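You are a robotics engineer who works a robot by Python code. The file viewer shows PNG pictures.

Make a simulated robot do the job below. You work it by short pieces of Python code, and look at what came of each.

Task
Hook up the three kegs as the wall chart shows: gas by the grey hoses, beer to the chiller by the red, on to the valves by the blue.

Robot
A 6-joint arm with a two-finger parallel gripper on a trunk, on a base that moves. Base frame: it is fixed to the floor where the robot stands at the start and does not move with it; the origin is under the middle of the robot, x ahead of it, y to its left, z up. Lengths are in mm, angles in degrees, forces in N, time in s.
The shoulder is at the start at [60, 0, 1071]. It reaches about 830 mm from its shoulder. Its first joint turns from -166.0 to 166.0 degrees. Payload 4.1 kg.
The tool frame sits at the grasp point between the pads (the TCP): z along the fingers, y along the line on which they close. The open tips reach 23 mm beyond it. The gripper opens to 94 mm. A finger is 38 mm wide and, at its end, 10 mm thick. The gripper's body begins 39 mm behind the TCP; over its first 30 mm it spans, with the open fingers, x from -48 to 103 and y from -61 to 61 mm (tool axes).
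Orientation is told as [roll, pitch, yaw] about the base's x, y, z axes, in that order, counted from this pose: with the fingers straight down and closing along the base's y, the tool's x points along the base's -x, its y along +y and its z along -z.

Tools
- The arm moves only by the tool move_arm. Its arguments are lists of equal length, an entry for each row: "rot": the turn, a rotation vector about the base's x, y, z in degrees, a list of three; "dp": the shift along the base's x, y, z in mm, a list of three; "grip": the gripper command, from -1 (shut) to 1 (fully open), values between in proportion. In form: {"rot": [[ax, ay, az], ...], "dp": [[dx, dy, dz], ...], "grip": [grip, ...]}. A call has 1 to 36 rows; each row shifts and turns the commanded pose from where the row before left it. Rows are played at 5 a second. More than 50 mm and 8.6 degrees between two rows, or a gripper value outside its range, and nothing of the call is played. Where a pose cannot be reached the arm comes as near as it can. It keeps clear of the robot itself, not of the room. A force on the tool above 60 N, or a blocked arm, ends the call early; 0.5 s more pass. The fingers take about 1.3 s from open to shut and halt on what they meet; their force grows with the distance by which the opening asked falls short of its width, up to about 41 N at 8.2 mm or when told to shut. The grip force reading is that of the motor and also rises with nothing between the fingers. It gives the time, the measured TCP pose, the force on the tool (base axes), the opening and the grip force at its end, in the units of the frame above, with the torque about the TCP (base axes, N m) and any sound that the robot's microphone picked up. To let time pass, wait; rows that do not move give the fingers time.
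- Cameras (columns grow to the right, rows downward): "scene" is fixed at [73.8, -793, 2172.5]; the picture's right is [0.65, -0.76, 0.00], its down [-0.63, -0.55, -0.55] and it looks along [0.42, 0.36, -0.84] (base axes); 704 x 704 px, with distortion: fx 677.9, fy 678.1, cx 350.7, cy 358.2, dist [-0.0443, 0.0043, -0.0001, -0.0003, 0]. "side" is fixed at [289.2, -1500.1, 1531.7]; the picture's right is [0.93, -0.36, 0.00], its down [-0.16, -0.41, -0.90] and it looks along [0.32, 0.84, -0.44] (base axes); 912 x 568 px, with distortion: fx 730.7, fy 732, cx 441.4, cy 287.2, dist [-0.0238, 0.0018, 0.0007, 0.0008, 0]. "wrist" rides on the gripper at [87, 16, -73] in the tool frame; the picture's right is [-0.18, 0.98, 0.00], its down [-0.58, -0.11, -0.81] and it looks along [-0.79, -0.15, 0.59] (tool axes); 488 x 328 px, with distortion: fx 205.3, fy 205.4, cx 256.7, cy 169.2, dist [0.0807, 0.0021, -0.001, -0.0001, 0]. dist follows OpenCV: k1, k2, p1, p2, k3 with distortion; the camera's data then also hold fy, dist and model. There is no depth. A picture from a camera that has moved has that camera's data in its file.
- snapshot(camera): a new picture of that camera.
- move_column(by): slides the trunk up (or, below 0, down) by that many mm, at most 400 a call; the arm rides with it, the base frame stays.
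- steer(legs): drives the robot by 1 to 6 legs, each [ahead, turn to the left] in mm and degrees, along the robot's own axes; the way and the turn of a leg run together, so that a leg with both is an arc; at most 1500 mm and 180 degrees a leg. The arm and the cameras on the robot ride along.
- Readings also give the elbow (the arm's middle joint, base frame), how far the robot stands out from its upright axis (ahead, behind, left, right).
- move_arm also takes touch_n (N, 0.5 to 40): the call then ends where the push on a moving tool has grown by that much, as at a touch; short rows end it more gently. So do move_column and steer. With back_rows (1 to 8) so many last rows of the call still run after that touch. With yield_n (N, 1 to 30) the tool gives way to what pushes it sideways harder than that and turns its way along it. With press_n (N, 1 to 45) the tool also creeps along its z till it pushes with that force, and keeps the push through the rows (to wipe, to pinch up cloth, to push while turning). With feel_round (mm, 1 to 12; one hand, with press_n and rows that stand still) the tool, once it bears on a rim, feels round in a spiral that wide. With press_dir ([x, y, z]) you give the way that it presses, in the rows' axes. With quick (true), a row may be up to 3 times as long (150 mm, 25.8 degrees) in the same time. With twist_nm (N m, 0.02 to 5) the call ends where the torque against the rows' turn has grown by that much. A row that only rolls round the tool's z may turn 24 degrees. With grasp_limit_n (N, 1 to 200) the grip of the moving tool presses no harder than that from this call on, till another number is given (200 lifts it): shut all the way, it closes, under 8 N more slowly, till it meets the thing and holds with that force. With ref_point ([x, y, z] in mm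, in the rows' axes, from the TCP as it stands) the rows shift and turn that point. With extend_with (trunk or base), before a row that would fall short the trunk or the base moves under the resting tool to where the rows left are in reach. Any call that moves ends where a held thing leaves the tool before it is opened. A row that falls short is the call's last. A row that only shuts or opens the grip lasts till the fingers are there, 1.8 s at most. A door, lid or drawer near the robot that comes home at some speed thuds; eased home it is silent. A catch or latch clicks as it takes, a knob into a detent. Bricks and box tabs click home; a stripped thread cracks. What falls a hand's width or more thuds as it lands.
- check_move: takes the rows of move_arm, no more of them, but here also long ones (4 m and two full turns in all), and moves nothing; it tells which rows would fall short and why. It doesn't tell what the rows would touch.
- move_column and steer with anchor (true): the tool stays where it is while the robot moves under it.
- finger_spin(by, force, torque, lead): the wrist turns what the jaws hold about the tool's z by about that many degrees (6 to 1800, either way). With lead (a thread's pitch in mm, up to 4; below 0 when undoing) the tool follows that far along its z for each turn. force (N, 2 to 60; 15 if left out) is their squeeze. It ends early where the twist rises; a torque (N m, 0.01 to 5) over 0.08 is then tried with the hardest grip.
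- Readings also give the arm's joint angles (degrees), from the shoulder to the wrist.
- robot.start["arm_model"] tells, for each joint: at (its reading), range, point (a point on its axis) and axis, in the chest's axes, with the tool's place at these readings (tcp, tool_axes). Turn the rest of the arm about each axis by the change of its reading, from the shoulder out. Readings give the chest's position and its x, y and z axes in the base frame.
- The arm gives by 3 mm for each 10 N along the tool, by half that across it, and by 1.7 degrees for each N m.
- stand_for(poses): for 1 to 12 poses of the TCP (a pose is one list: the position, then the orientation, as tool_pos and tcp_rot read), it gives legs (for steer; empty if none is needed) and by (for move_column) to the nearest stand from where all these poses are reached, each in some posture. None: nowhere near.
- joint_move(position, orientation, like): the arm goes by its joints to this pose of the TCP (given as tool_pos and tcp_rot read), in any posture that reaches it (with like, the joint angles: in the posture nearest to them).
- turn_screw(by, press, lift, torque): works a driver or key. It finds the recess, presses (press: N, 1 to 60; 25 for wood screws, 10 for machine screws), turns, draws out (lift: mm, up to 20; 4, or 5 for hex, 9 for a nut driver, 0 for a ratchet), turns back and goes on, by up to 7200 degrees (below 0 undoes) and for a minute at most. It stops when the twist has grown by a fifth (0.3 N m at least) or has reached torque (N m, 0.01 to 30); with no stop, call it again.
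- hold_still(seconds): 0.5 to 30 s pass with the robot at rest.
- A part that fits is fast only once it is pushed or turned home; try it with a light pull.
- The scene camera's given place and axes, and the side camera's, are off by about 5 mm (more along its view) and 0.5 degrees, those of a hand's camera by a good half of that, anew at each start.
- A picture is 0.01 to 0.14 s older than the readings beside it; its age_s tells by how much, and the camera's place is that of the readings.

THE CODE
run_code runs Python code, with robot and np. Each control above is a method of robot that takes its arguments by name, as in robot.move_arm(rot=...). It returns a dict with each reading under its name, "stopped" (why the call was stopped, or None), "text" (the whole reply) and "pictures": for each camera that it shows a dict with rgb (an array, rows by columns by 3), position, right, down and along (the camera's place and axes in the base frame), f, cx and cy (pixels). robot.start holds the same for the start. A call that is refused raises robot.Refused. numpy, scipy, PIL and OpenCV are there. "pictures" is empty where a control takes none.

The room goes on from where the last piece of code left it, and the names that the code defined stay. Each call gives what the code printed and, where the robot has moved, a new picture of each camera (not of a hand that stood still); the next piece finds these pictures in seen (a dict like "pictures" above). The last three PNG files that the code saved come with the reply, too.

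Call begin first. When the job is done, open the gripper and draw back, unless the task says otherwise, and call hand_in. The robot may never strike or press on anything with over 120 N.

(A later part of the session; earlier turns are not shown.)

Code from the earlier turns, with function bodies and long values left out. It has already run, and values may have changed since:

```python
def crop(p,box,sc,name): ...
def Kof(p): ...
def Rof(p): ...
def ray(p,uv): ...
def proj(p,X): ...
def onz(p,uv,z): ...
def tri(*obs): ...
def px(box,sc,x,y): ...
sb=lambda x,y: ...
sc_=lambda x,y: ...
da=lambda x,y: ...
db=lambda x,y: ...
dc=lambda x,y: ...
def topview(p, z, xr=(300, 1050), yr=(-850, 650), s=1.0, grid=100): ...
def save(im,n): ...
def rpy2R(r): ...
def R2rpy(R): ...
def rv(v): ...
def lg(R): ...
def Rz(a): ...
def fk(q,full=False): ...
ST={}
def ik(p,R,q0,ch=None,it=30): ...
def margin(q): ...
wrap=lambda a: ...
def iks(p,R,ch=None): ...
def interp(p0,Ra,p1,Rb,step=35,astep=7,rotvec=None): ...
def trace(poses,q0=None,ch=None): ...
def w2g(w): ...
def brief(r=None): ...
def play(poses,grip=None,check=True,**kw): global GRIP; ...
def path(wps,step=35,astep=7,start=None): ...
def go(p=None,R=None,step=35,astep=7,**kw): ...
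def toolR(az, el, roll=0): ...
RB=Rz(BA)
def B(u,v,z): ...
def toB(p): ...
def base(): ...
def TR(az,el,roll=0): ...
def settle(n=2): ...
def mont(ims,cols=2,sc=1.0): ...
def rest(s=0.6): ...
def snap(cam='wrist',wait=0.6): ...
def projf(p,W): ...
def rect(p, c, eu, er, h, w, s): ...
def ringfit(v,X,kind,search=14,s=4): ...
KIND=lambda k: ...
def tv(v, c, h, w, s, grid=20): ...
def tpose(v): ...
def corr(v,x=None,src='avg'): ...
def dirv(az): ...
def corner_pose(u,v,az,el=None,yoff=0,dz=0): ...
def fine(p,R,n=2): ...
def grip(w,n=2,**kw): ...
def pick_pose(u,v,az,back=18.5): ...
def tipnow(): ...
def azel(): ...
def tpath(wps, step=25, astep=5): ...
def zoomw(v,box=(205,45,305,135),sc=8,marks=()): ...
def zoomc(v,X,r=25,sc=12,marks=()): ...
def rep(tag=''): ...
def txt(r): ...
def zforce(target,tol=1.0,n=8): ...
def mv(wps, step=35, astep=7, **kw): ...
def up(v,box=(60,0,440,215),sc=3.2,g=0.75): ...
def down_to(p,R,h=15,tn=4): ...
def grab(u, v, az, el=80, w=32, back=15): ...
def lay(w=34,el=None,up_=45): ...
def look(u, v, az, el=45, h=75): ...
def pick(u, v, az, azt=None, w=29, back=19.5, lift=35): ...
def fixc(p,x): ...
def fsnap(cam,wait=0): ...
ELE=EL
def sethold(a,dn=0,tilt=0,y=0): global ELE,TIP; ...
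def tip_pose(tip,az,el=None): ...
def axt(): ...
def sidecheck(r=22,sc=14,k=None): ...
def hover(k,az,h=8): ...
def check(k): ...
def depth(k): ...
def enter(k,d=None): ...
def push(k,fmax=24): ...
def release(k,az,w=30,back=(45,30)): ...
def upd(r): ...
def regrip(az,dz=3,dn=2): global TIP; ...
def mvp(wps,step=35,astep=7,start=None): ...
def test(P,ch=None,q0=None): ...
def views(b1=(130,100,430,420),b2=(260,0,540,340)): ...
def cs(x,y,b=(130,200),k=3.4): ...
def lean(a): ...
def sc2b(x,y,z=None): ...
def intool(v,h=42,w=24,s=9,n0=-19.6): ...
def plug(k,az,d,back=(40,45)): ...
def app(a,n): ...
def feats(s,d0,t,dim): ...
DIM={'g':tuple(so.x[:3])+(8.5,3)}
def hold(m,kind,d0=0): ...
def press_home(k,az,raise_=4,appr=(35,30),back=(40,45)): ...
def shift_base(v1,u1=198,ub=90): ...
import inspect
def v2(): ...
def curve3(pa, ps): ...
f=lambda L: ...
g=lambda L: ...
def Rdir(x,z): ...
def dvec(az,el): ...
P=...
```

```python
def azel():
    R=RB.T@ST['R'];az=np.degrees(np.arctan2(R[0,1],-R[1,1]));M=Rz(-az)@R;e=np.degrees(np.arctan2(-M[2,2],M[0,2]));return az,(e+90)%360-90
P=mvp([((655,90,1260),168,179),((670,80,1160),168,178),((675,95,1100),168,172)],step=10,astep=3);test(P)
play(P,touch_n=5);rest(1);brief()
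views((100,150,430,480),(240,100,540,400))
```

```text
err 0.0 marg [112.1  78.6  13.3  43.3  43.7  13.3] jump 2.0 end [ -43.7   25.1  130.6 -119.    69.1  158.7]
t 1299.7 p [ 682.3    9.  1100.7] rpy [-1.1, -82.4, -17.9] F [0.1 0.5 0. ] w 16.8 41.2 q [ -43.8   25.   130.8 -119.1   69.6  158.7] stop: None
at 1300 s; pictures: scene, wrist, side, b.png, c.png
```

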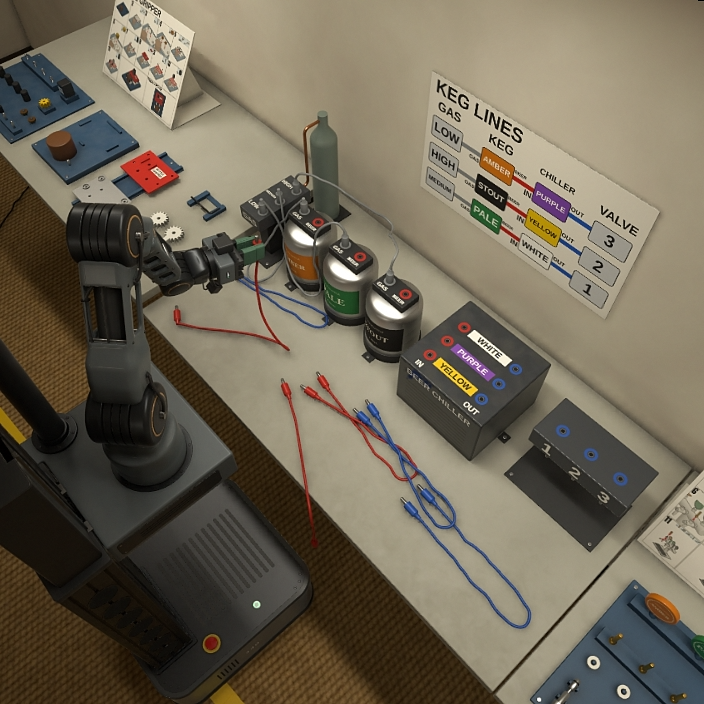

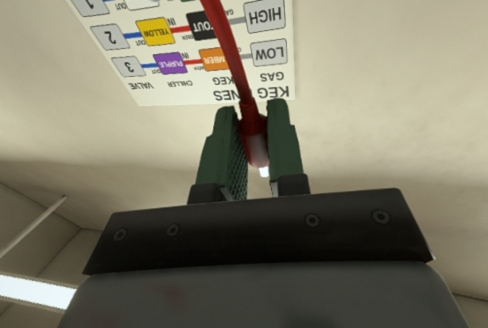

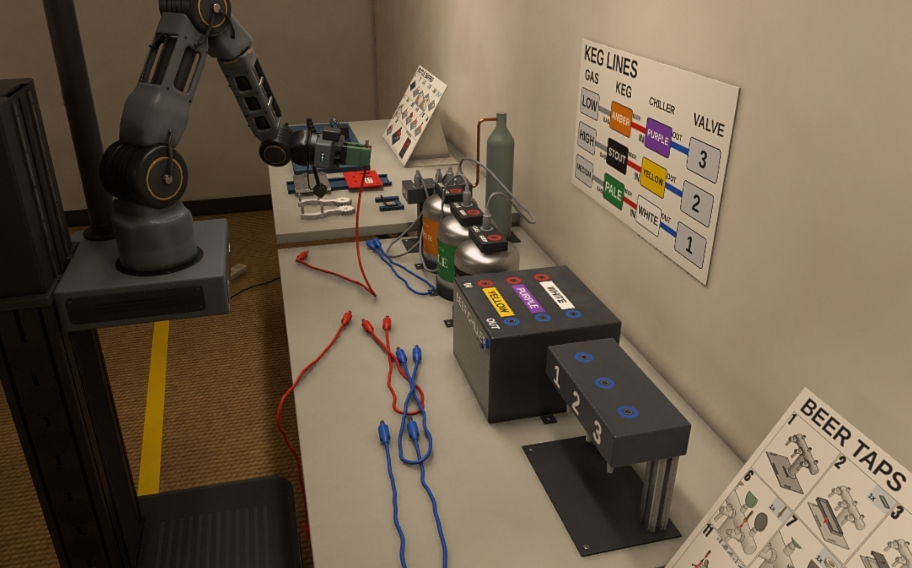

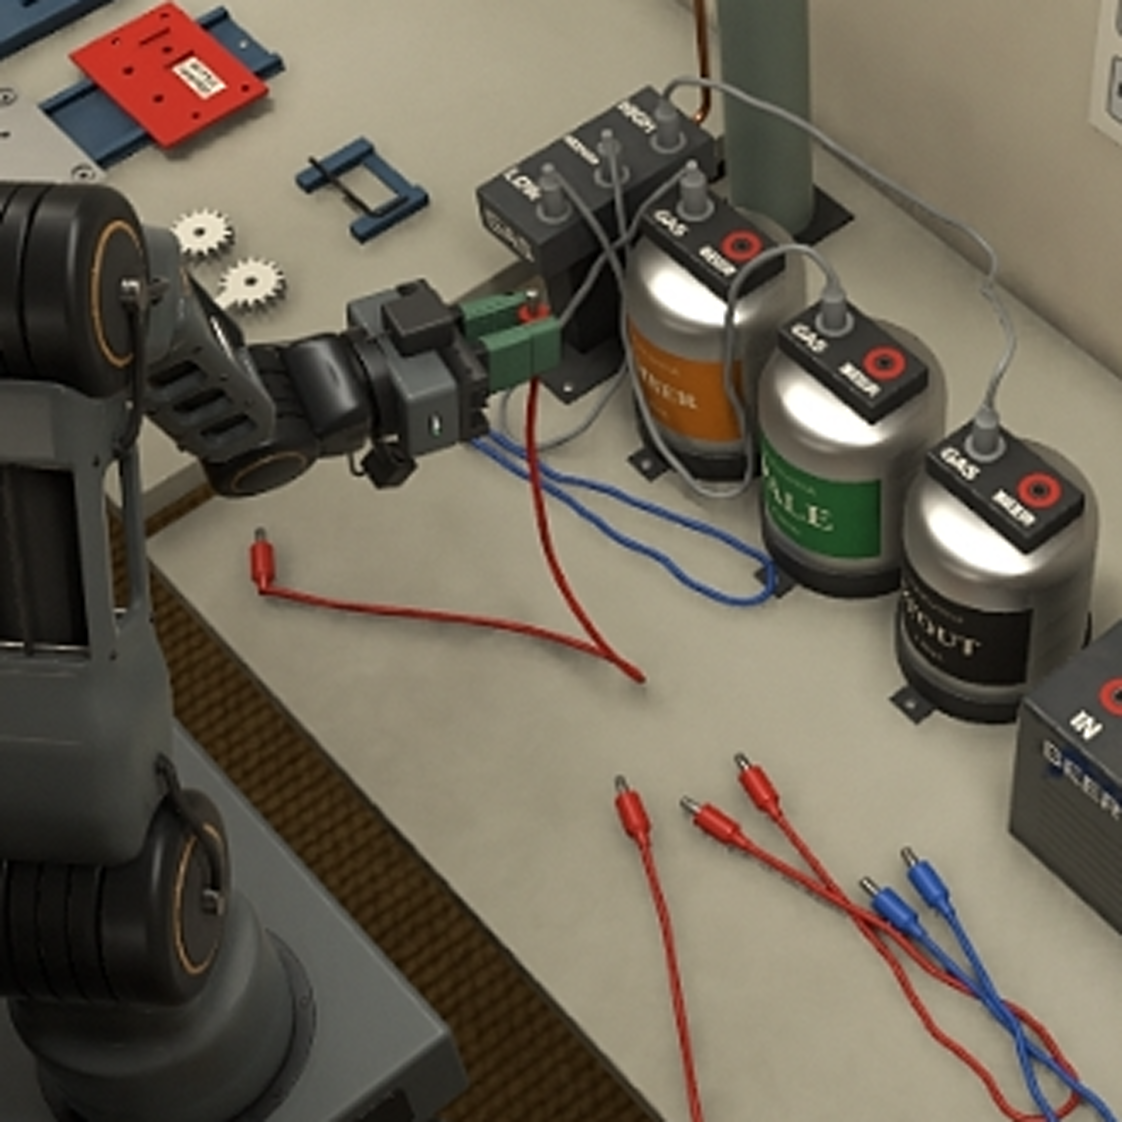

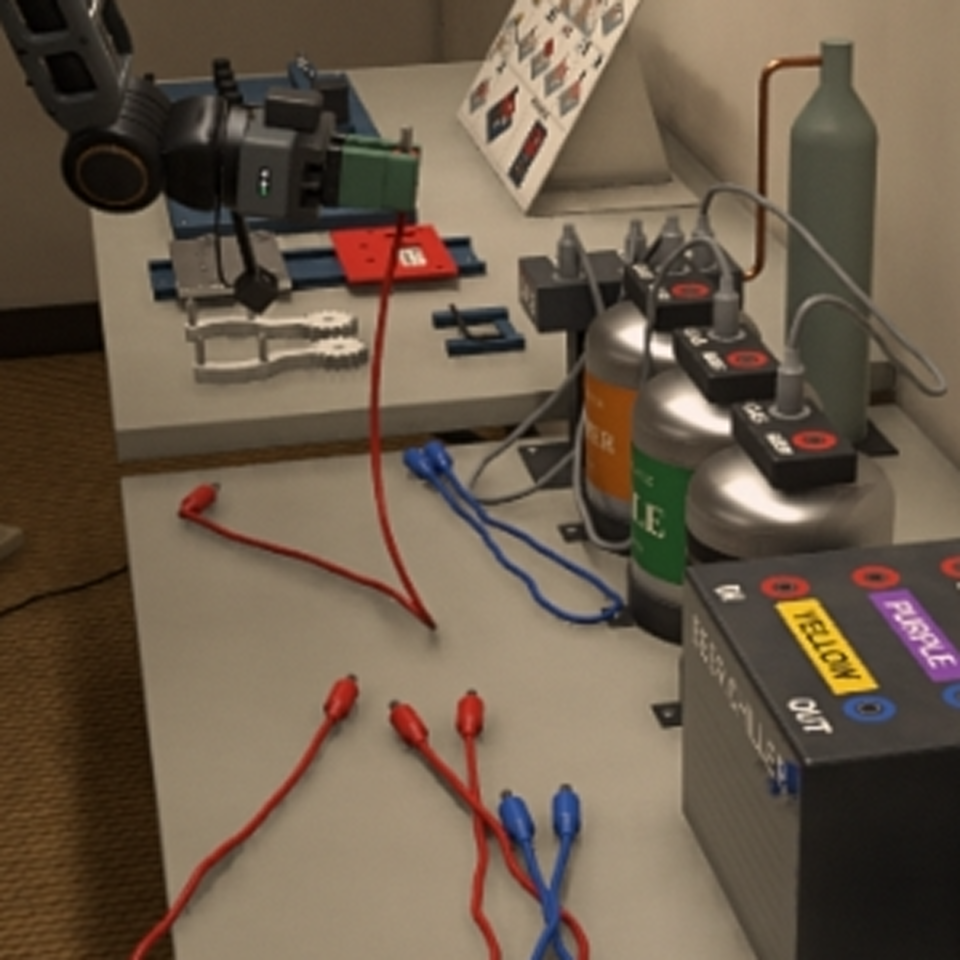

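```python
P=mvp([((675,160,1075),195,145),((660,235,990),240,122),((648,280,900),272,100),((642,292,840),280,90)],step=10,astep=3);test(P)
play(P,touch_n=5);rest(1);brief()
views((100,150,430,480),(240,100,540,400))
```

```text
err 0.0 marg [ 118.1   52.6   15.6 -196.    48.6 -133.8] jump 18.0 end [ -45.9   65.4   73.4 -360.    41.2  305.8]
Traceback (most recent call last):
  File "code117", line 3, in <module>
    play(P,touch_n=5);rest(1);brief()
    ~~~~^^^^^^^^^^^^^
  File "code5", line 66, in play
    if E.max()>2 or m.min()<1 or jump>45: raise RuntimeError('path bad: err %.1f margins %s jump %.0f end %s'%(E.max(),m,jump,Q[-1]))
                                          ^^^^^^^^^^^^^^^^^^^^^^^^^^^^^^^^^^^^^^^^^^^^^^^^^^^^^^^^^^^^^^^^^^^^^^^^^^^^^^^^^^^^^^^^^^^
RuntimeError: path bad: err 0.0 margins [ 118.1   52.6   15.6 -196.    48.6 -133.8] jump 18 end [ -45.9   65.4   73.4 -360.    41.2  305.8]
at 1300 s; pictures: none, as the robot has not moved
```

```python
P=mvp([((690,150,1080),172,138),((695,205,1030),190,108),((680,245,970),235,96),((652,280,890),275,92),((645,290,840),280,90)],step=10,astep=3);test(P)
play(P,touch_n=5);rest(1);brief()
views((100,150,430,480),(240,100,540,400))
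```

```text
err 0.0 marg [118.5  52.5  17.   46.1  49.   14.9] jump 8.0 end [-45.5  65.5  73.2  -0.   41.3 -54.6]
t 1316.4 p [673.7 209.1 838.6] rpy [-0.2, 0.1, 92.6] F [ 0.1 -0.2  0. ] w 16.8 41.0 q [-45.9  65.2  73.9  -0.3  40.8 -53.9] stop: None
at 1317 s; pictures: scene, wrist, side, b.png, c.png
```

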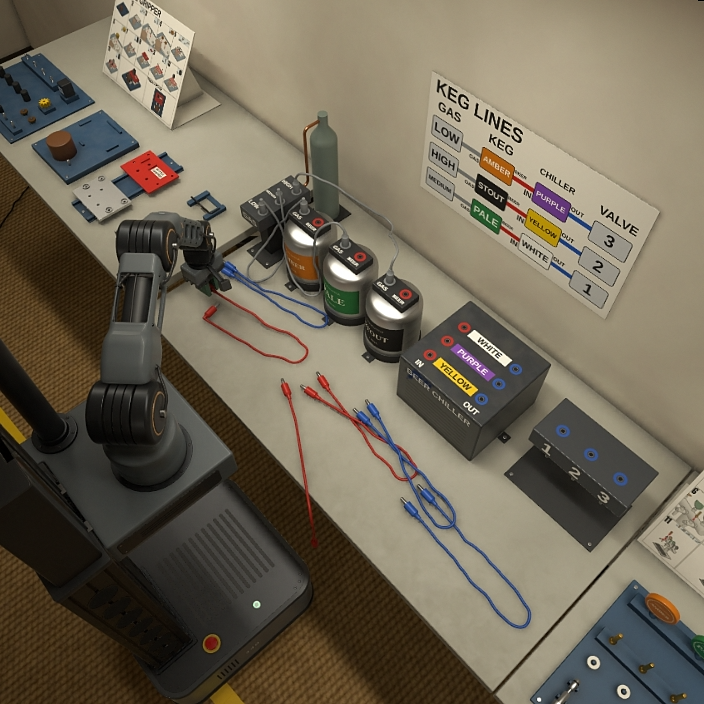

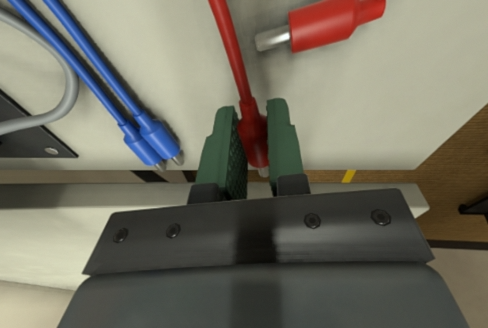

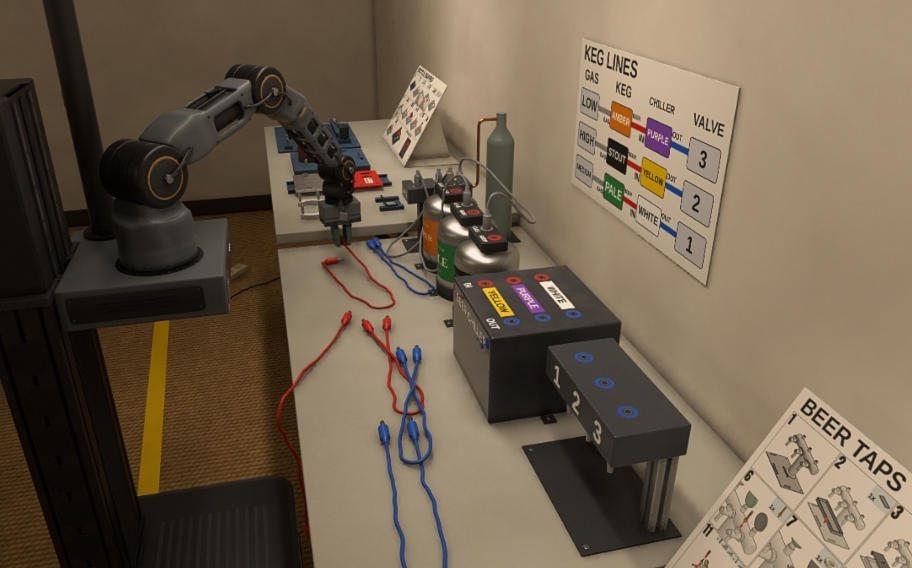

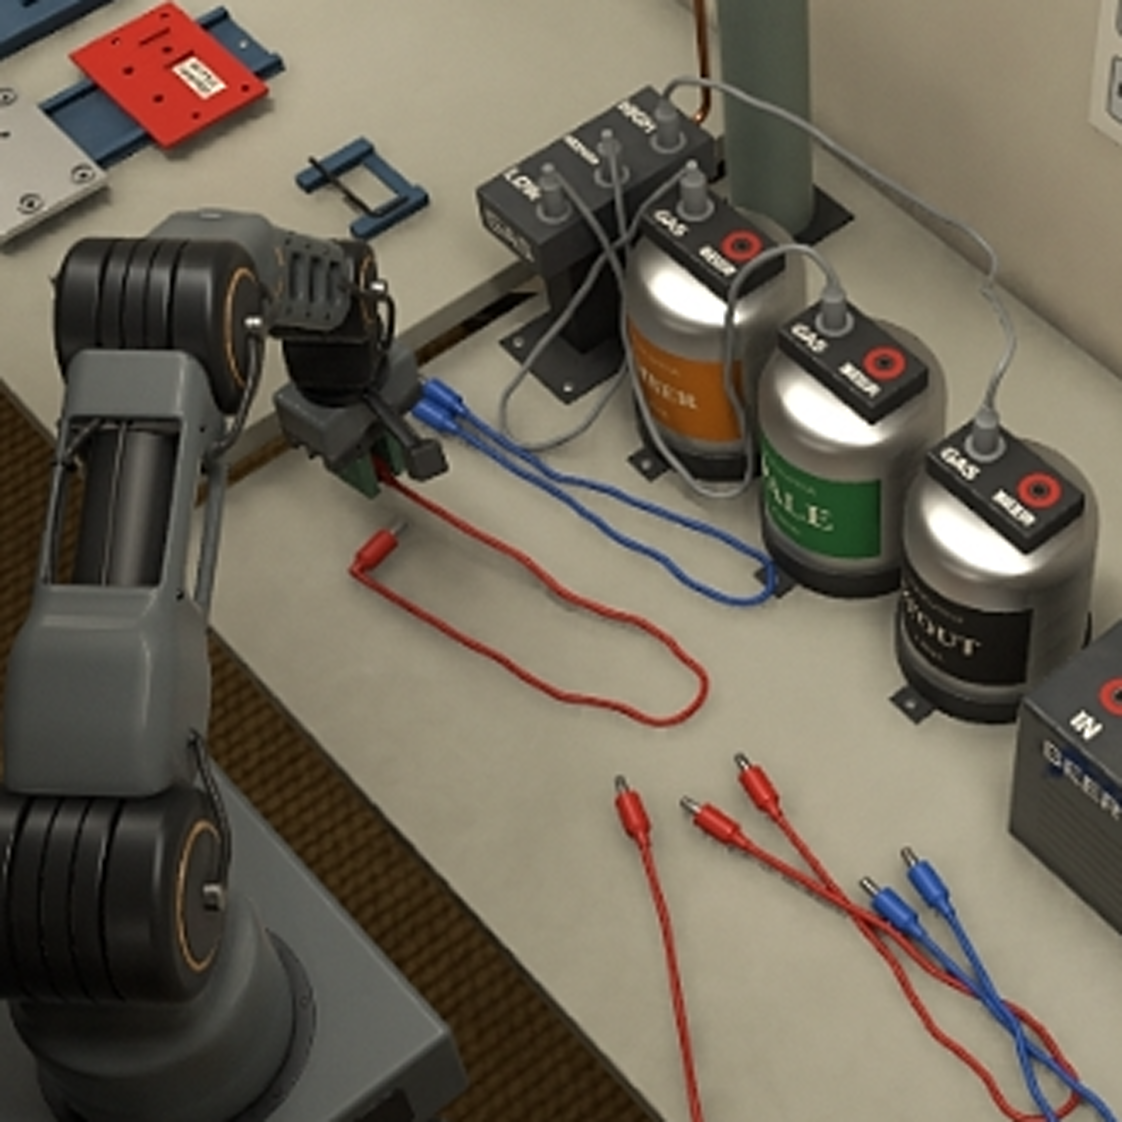

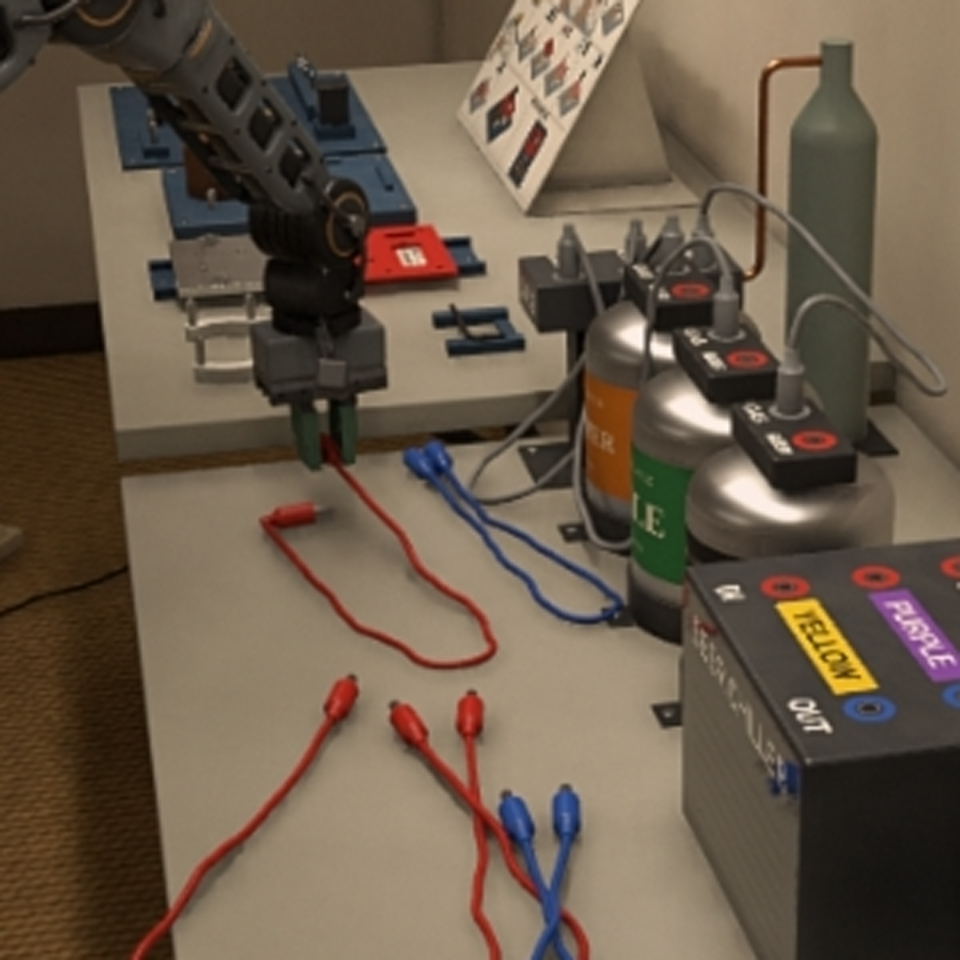

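```python
mv([((668,295,830),275,90)],step=8,touch_n=5);lay(w=30)
mv([((640,150,960),200,90),((600,-60,940),120,80),((585,-100,900),70,55)],grip=1)
print(sc2b(283,380),sc2b(285,385),sc2b(289,396))
w=look(605,-70,65,h=65)
```

```text
[618.6 -39.6 787.3] [613.3 -53.7 787.3] [601.1 -83.7 787.3]
at 1330 s; pictures: scene, wrist, side, a.png
```

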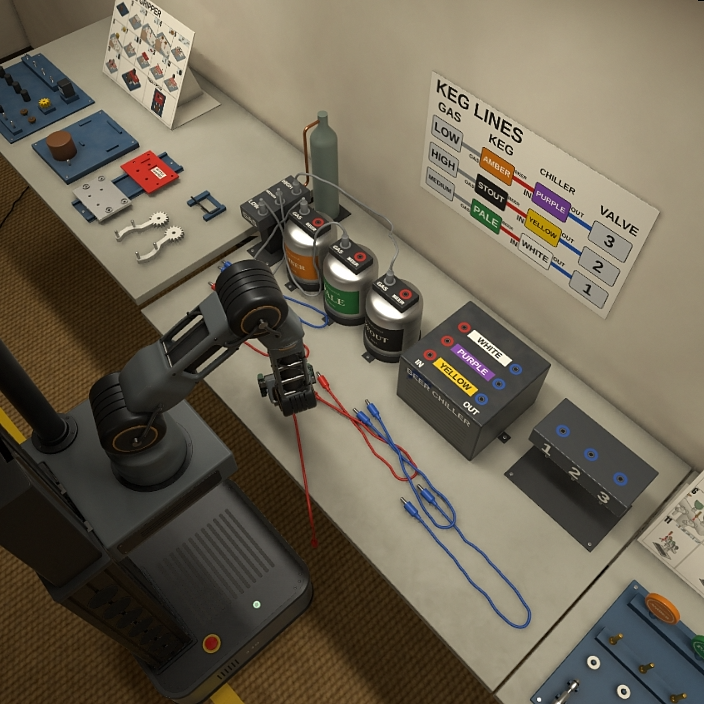

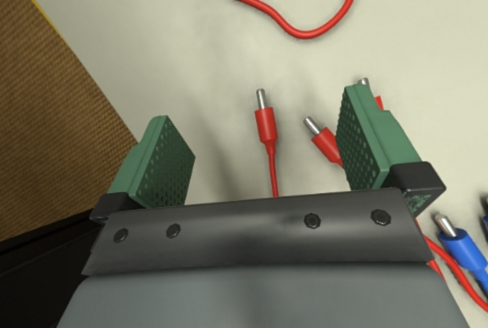

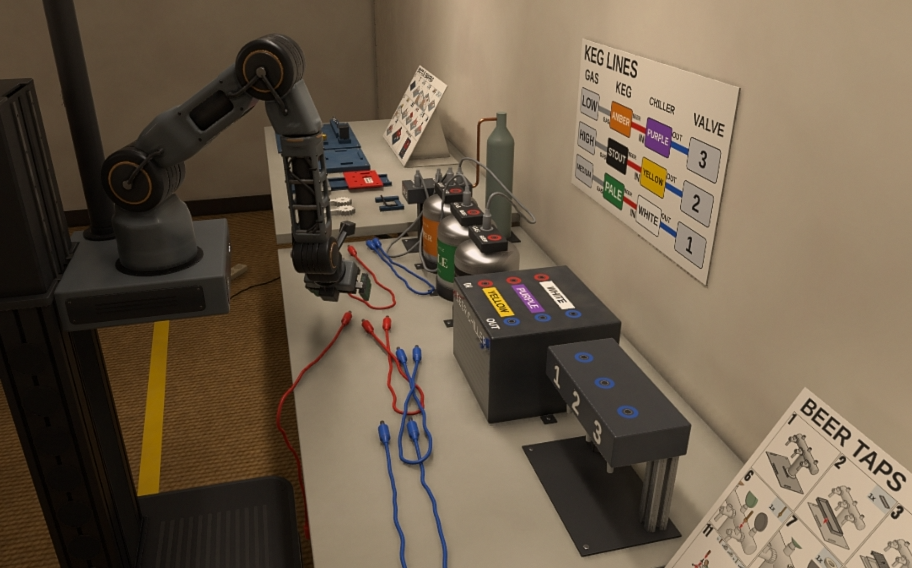

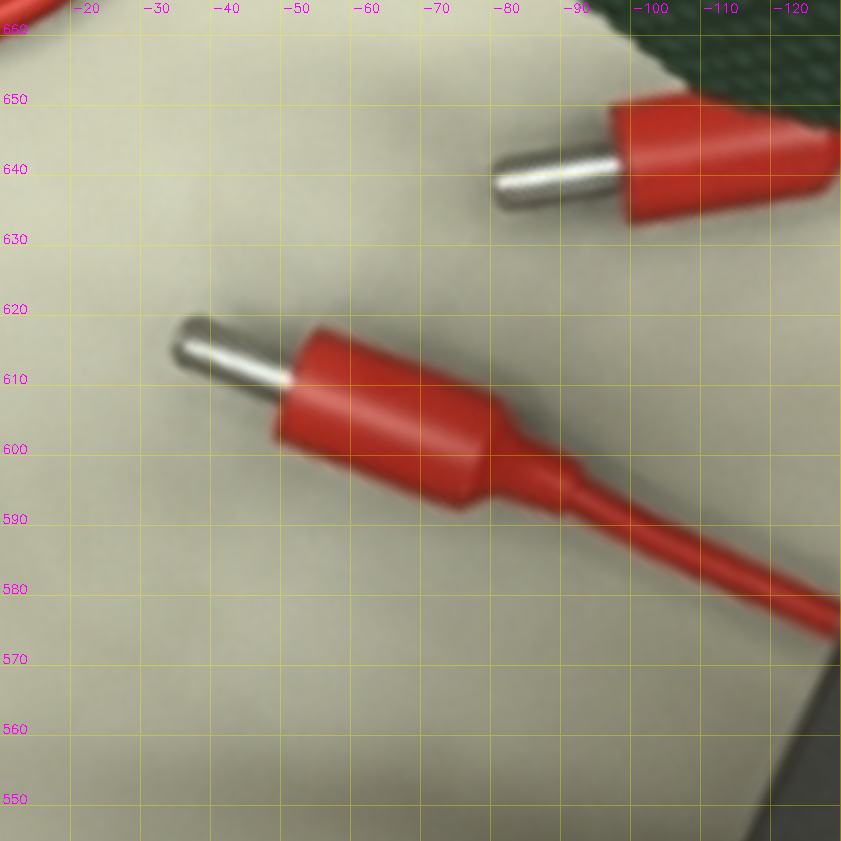

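```python
c=pick(610.2,-52.3,69.3,w=29)
```

```text
z 808.1 F [0.4 0.  0.4]
t 1338.2 p [ 583.8 -154.2  808.1] rpy [0.7, 61.7, -117.3] F [-0.8  0.1  0.1] w 16.6 40.5 q [ 23.6  68.3 116.8  90.1  61.6  -6.3] stop: None
t 1340.5 p [ 584.1 -153.5  842. ] rpy [0.7, 61.7, -117.3] F [ 0.1  0.  -1.7] w 16.6 41.2 q [ 23.7  61.7 121.4  88.9  61.6  -4. ] stop: None
at 1341 s; pictures: scene, wrist, side, a.png
```

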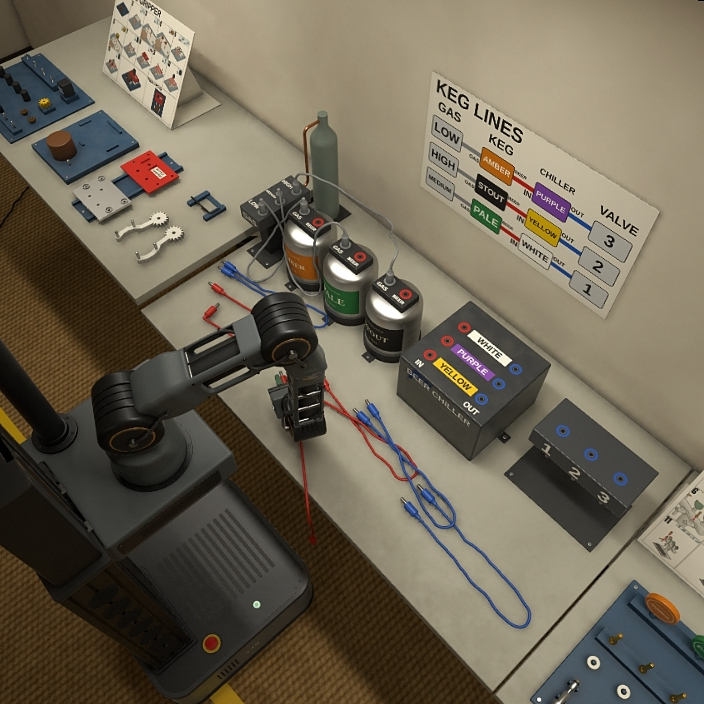

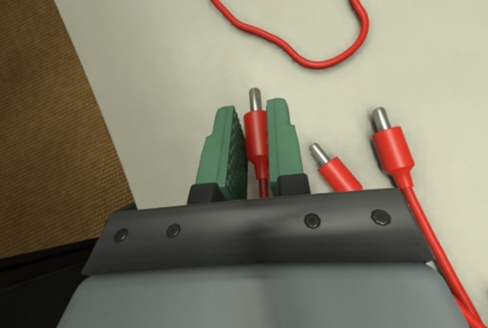

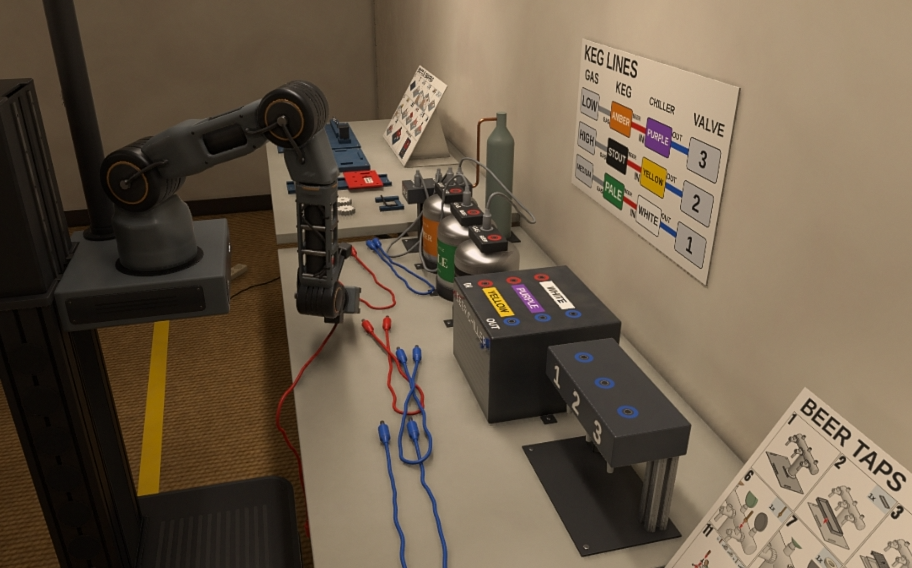

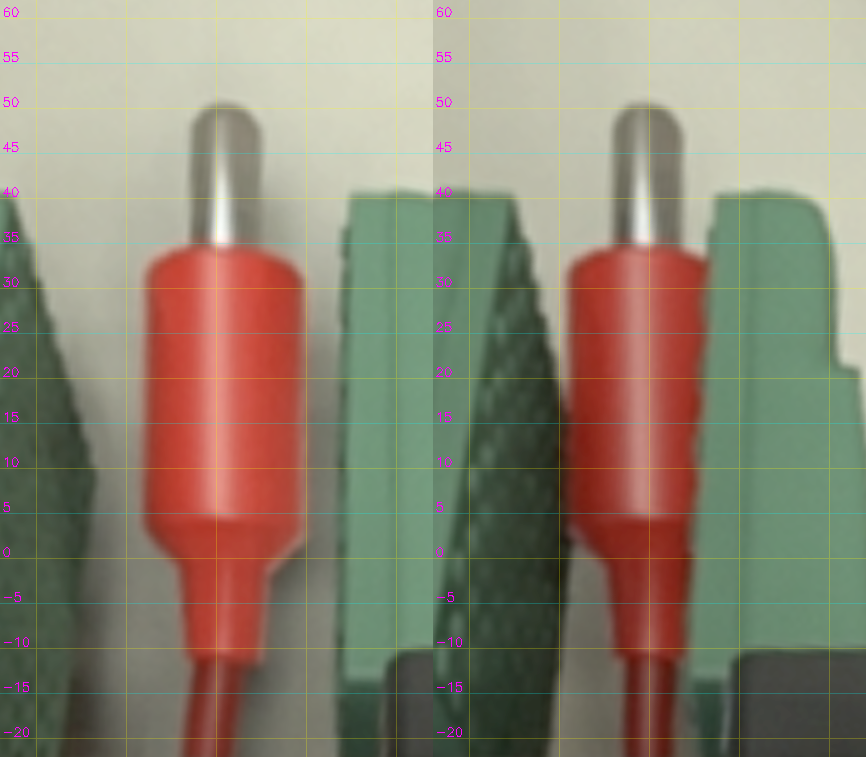

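```python
DIM['r']=DIM['b']=(47.2,28.1,13.8,8.5,4)
hold([50.6,34.9,4.3,-11.2],'r')
P=tpath([((650,-50,920),90,45),((720,-30,1050),140,80),((830,0,1160),180,108),((880,10,1200),188,90+ELE)],step=15,astep=4)
test(P)
play(P,touch_n=5);rest(1);brief();views((180,150,500,600),(240,50,560,480))
```

```text
s,d0,tilt [2.6 0.1 0.5] tip a,dn 49.8 0.5 res [ 0.4 -0.9  0.6 -0.1  0.2]
err 0.0 marg [141.2  60.   25.8  79.5  45.5 126.6] jump 5.0 end [-10.7  30.   65.7  -1.5  55.9   3.1]
t 1363.2 p [ 855.9 -100.  1249.9] rpy [-0.2, -28.3, 1.0] F [-0.3  0.5 -0.7] w 16.6 40.9 q [-10.8  30.3  64.8  -1.8  56.6   3.3] stop: None
at 1366 s; pictures: scene, wrist, side, b.png, c.png
```

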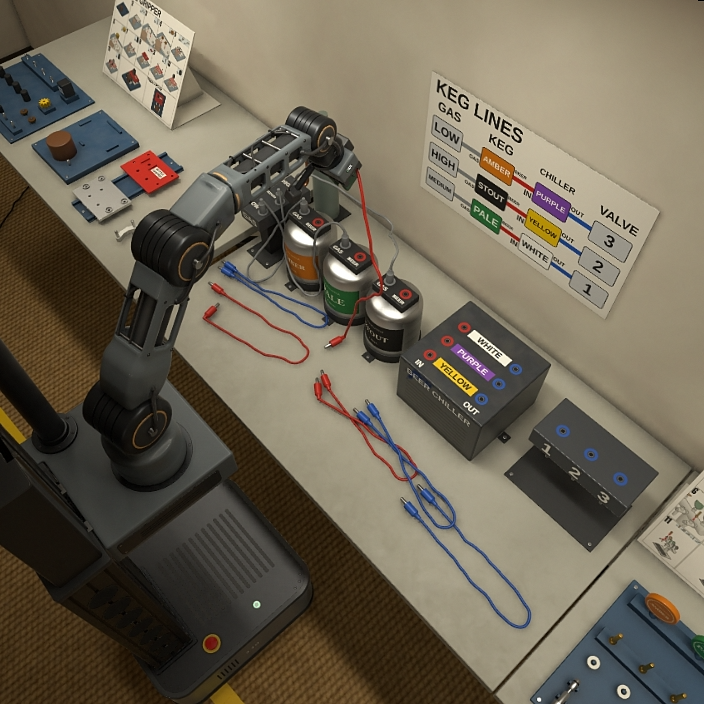

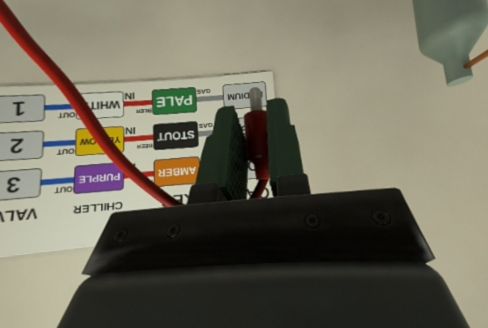

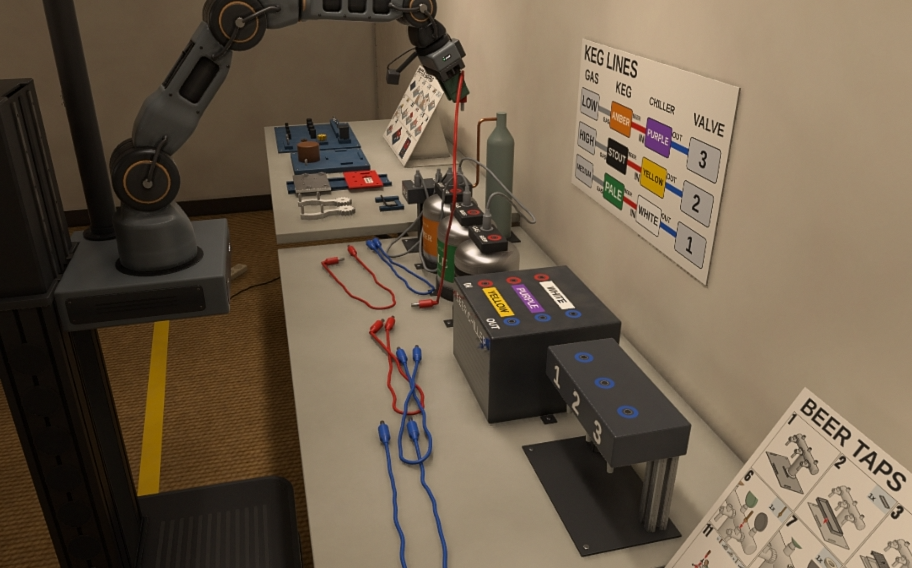

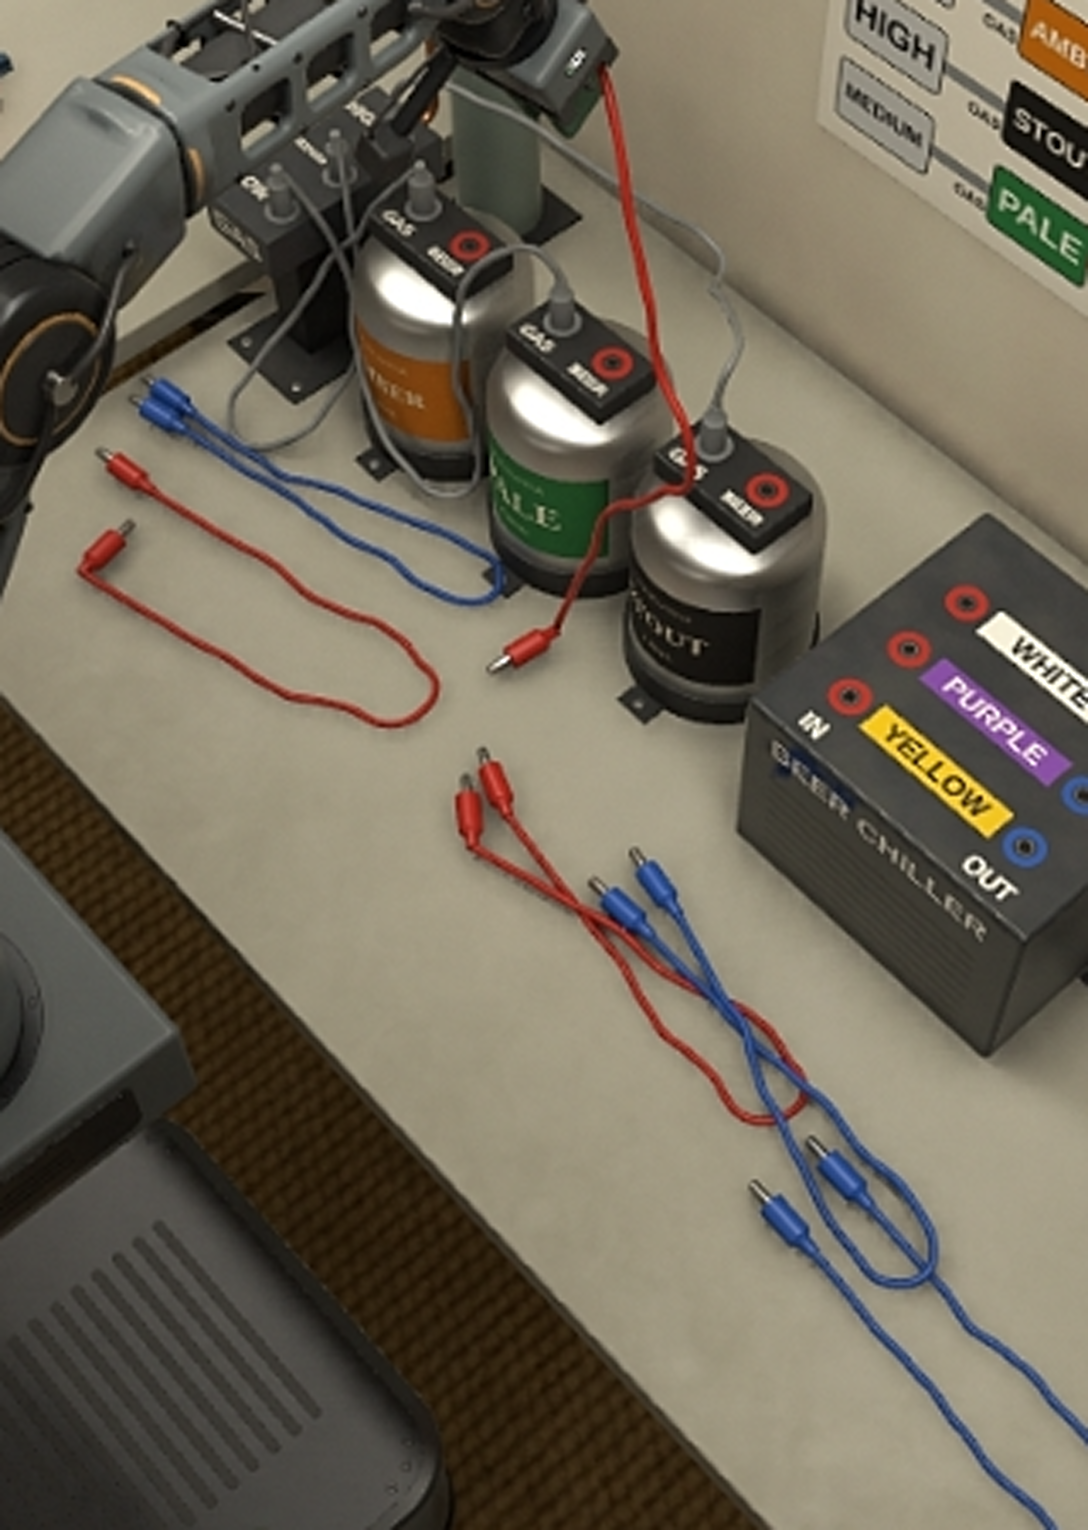

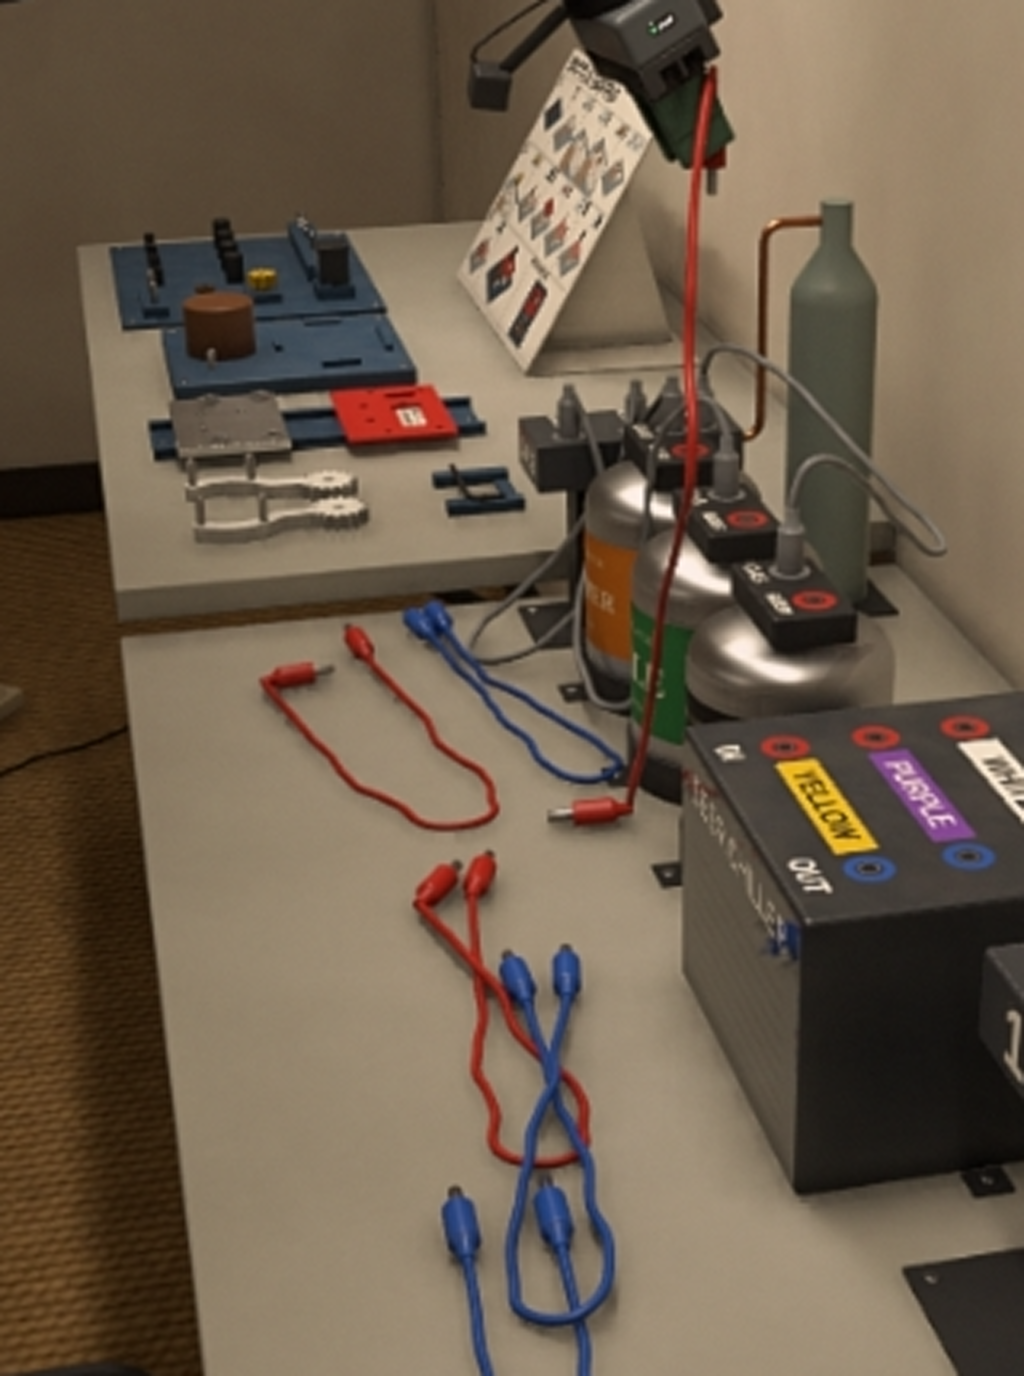

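```python
sethold(49.7,0.3,0.2)
P=tpath([((840,10,1110),188,90+ELE),((850,5,1040),188,90+ELE),((904,1,1015),188,90+ELE)],step=12,astep=4)
play(P,touch_n=5);d=hover('Pb',188);views((180,150,500,500),(240,50,560,400))
```

```text
tip [903.    1.5 987.5] ring [903.7   0.6 980. ] fit 0.91 0.06 [13.5  7.8] ring-tip [ 0.7 -0.9 -7.5] F [ 0.7 -0.2 -0.7]
at 1381 s; pictures: scene, wrist, side, a.png, b.png, c.png
```

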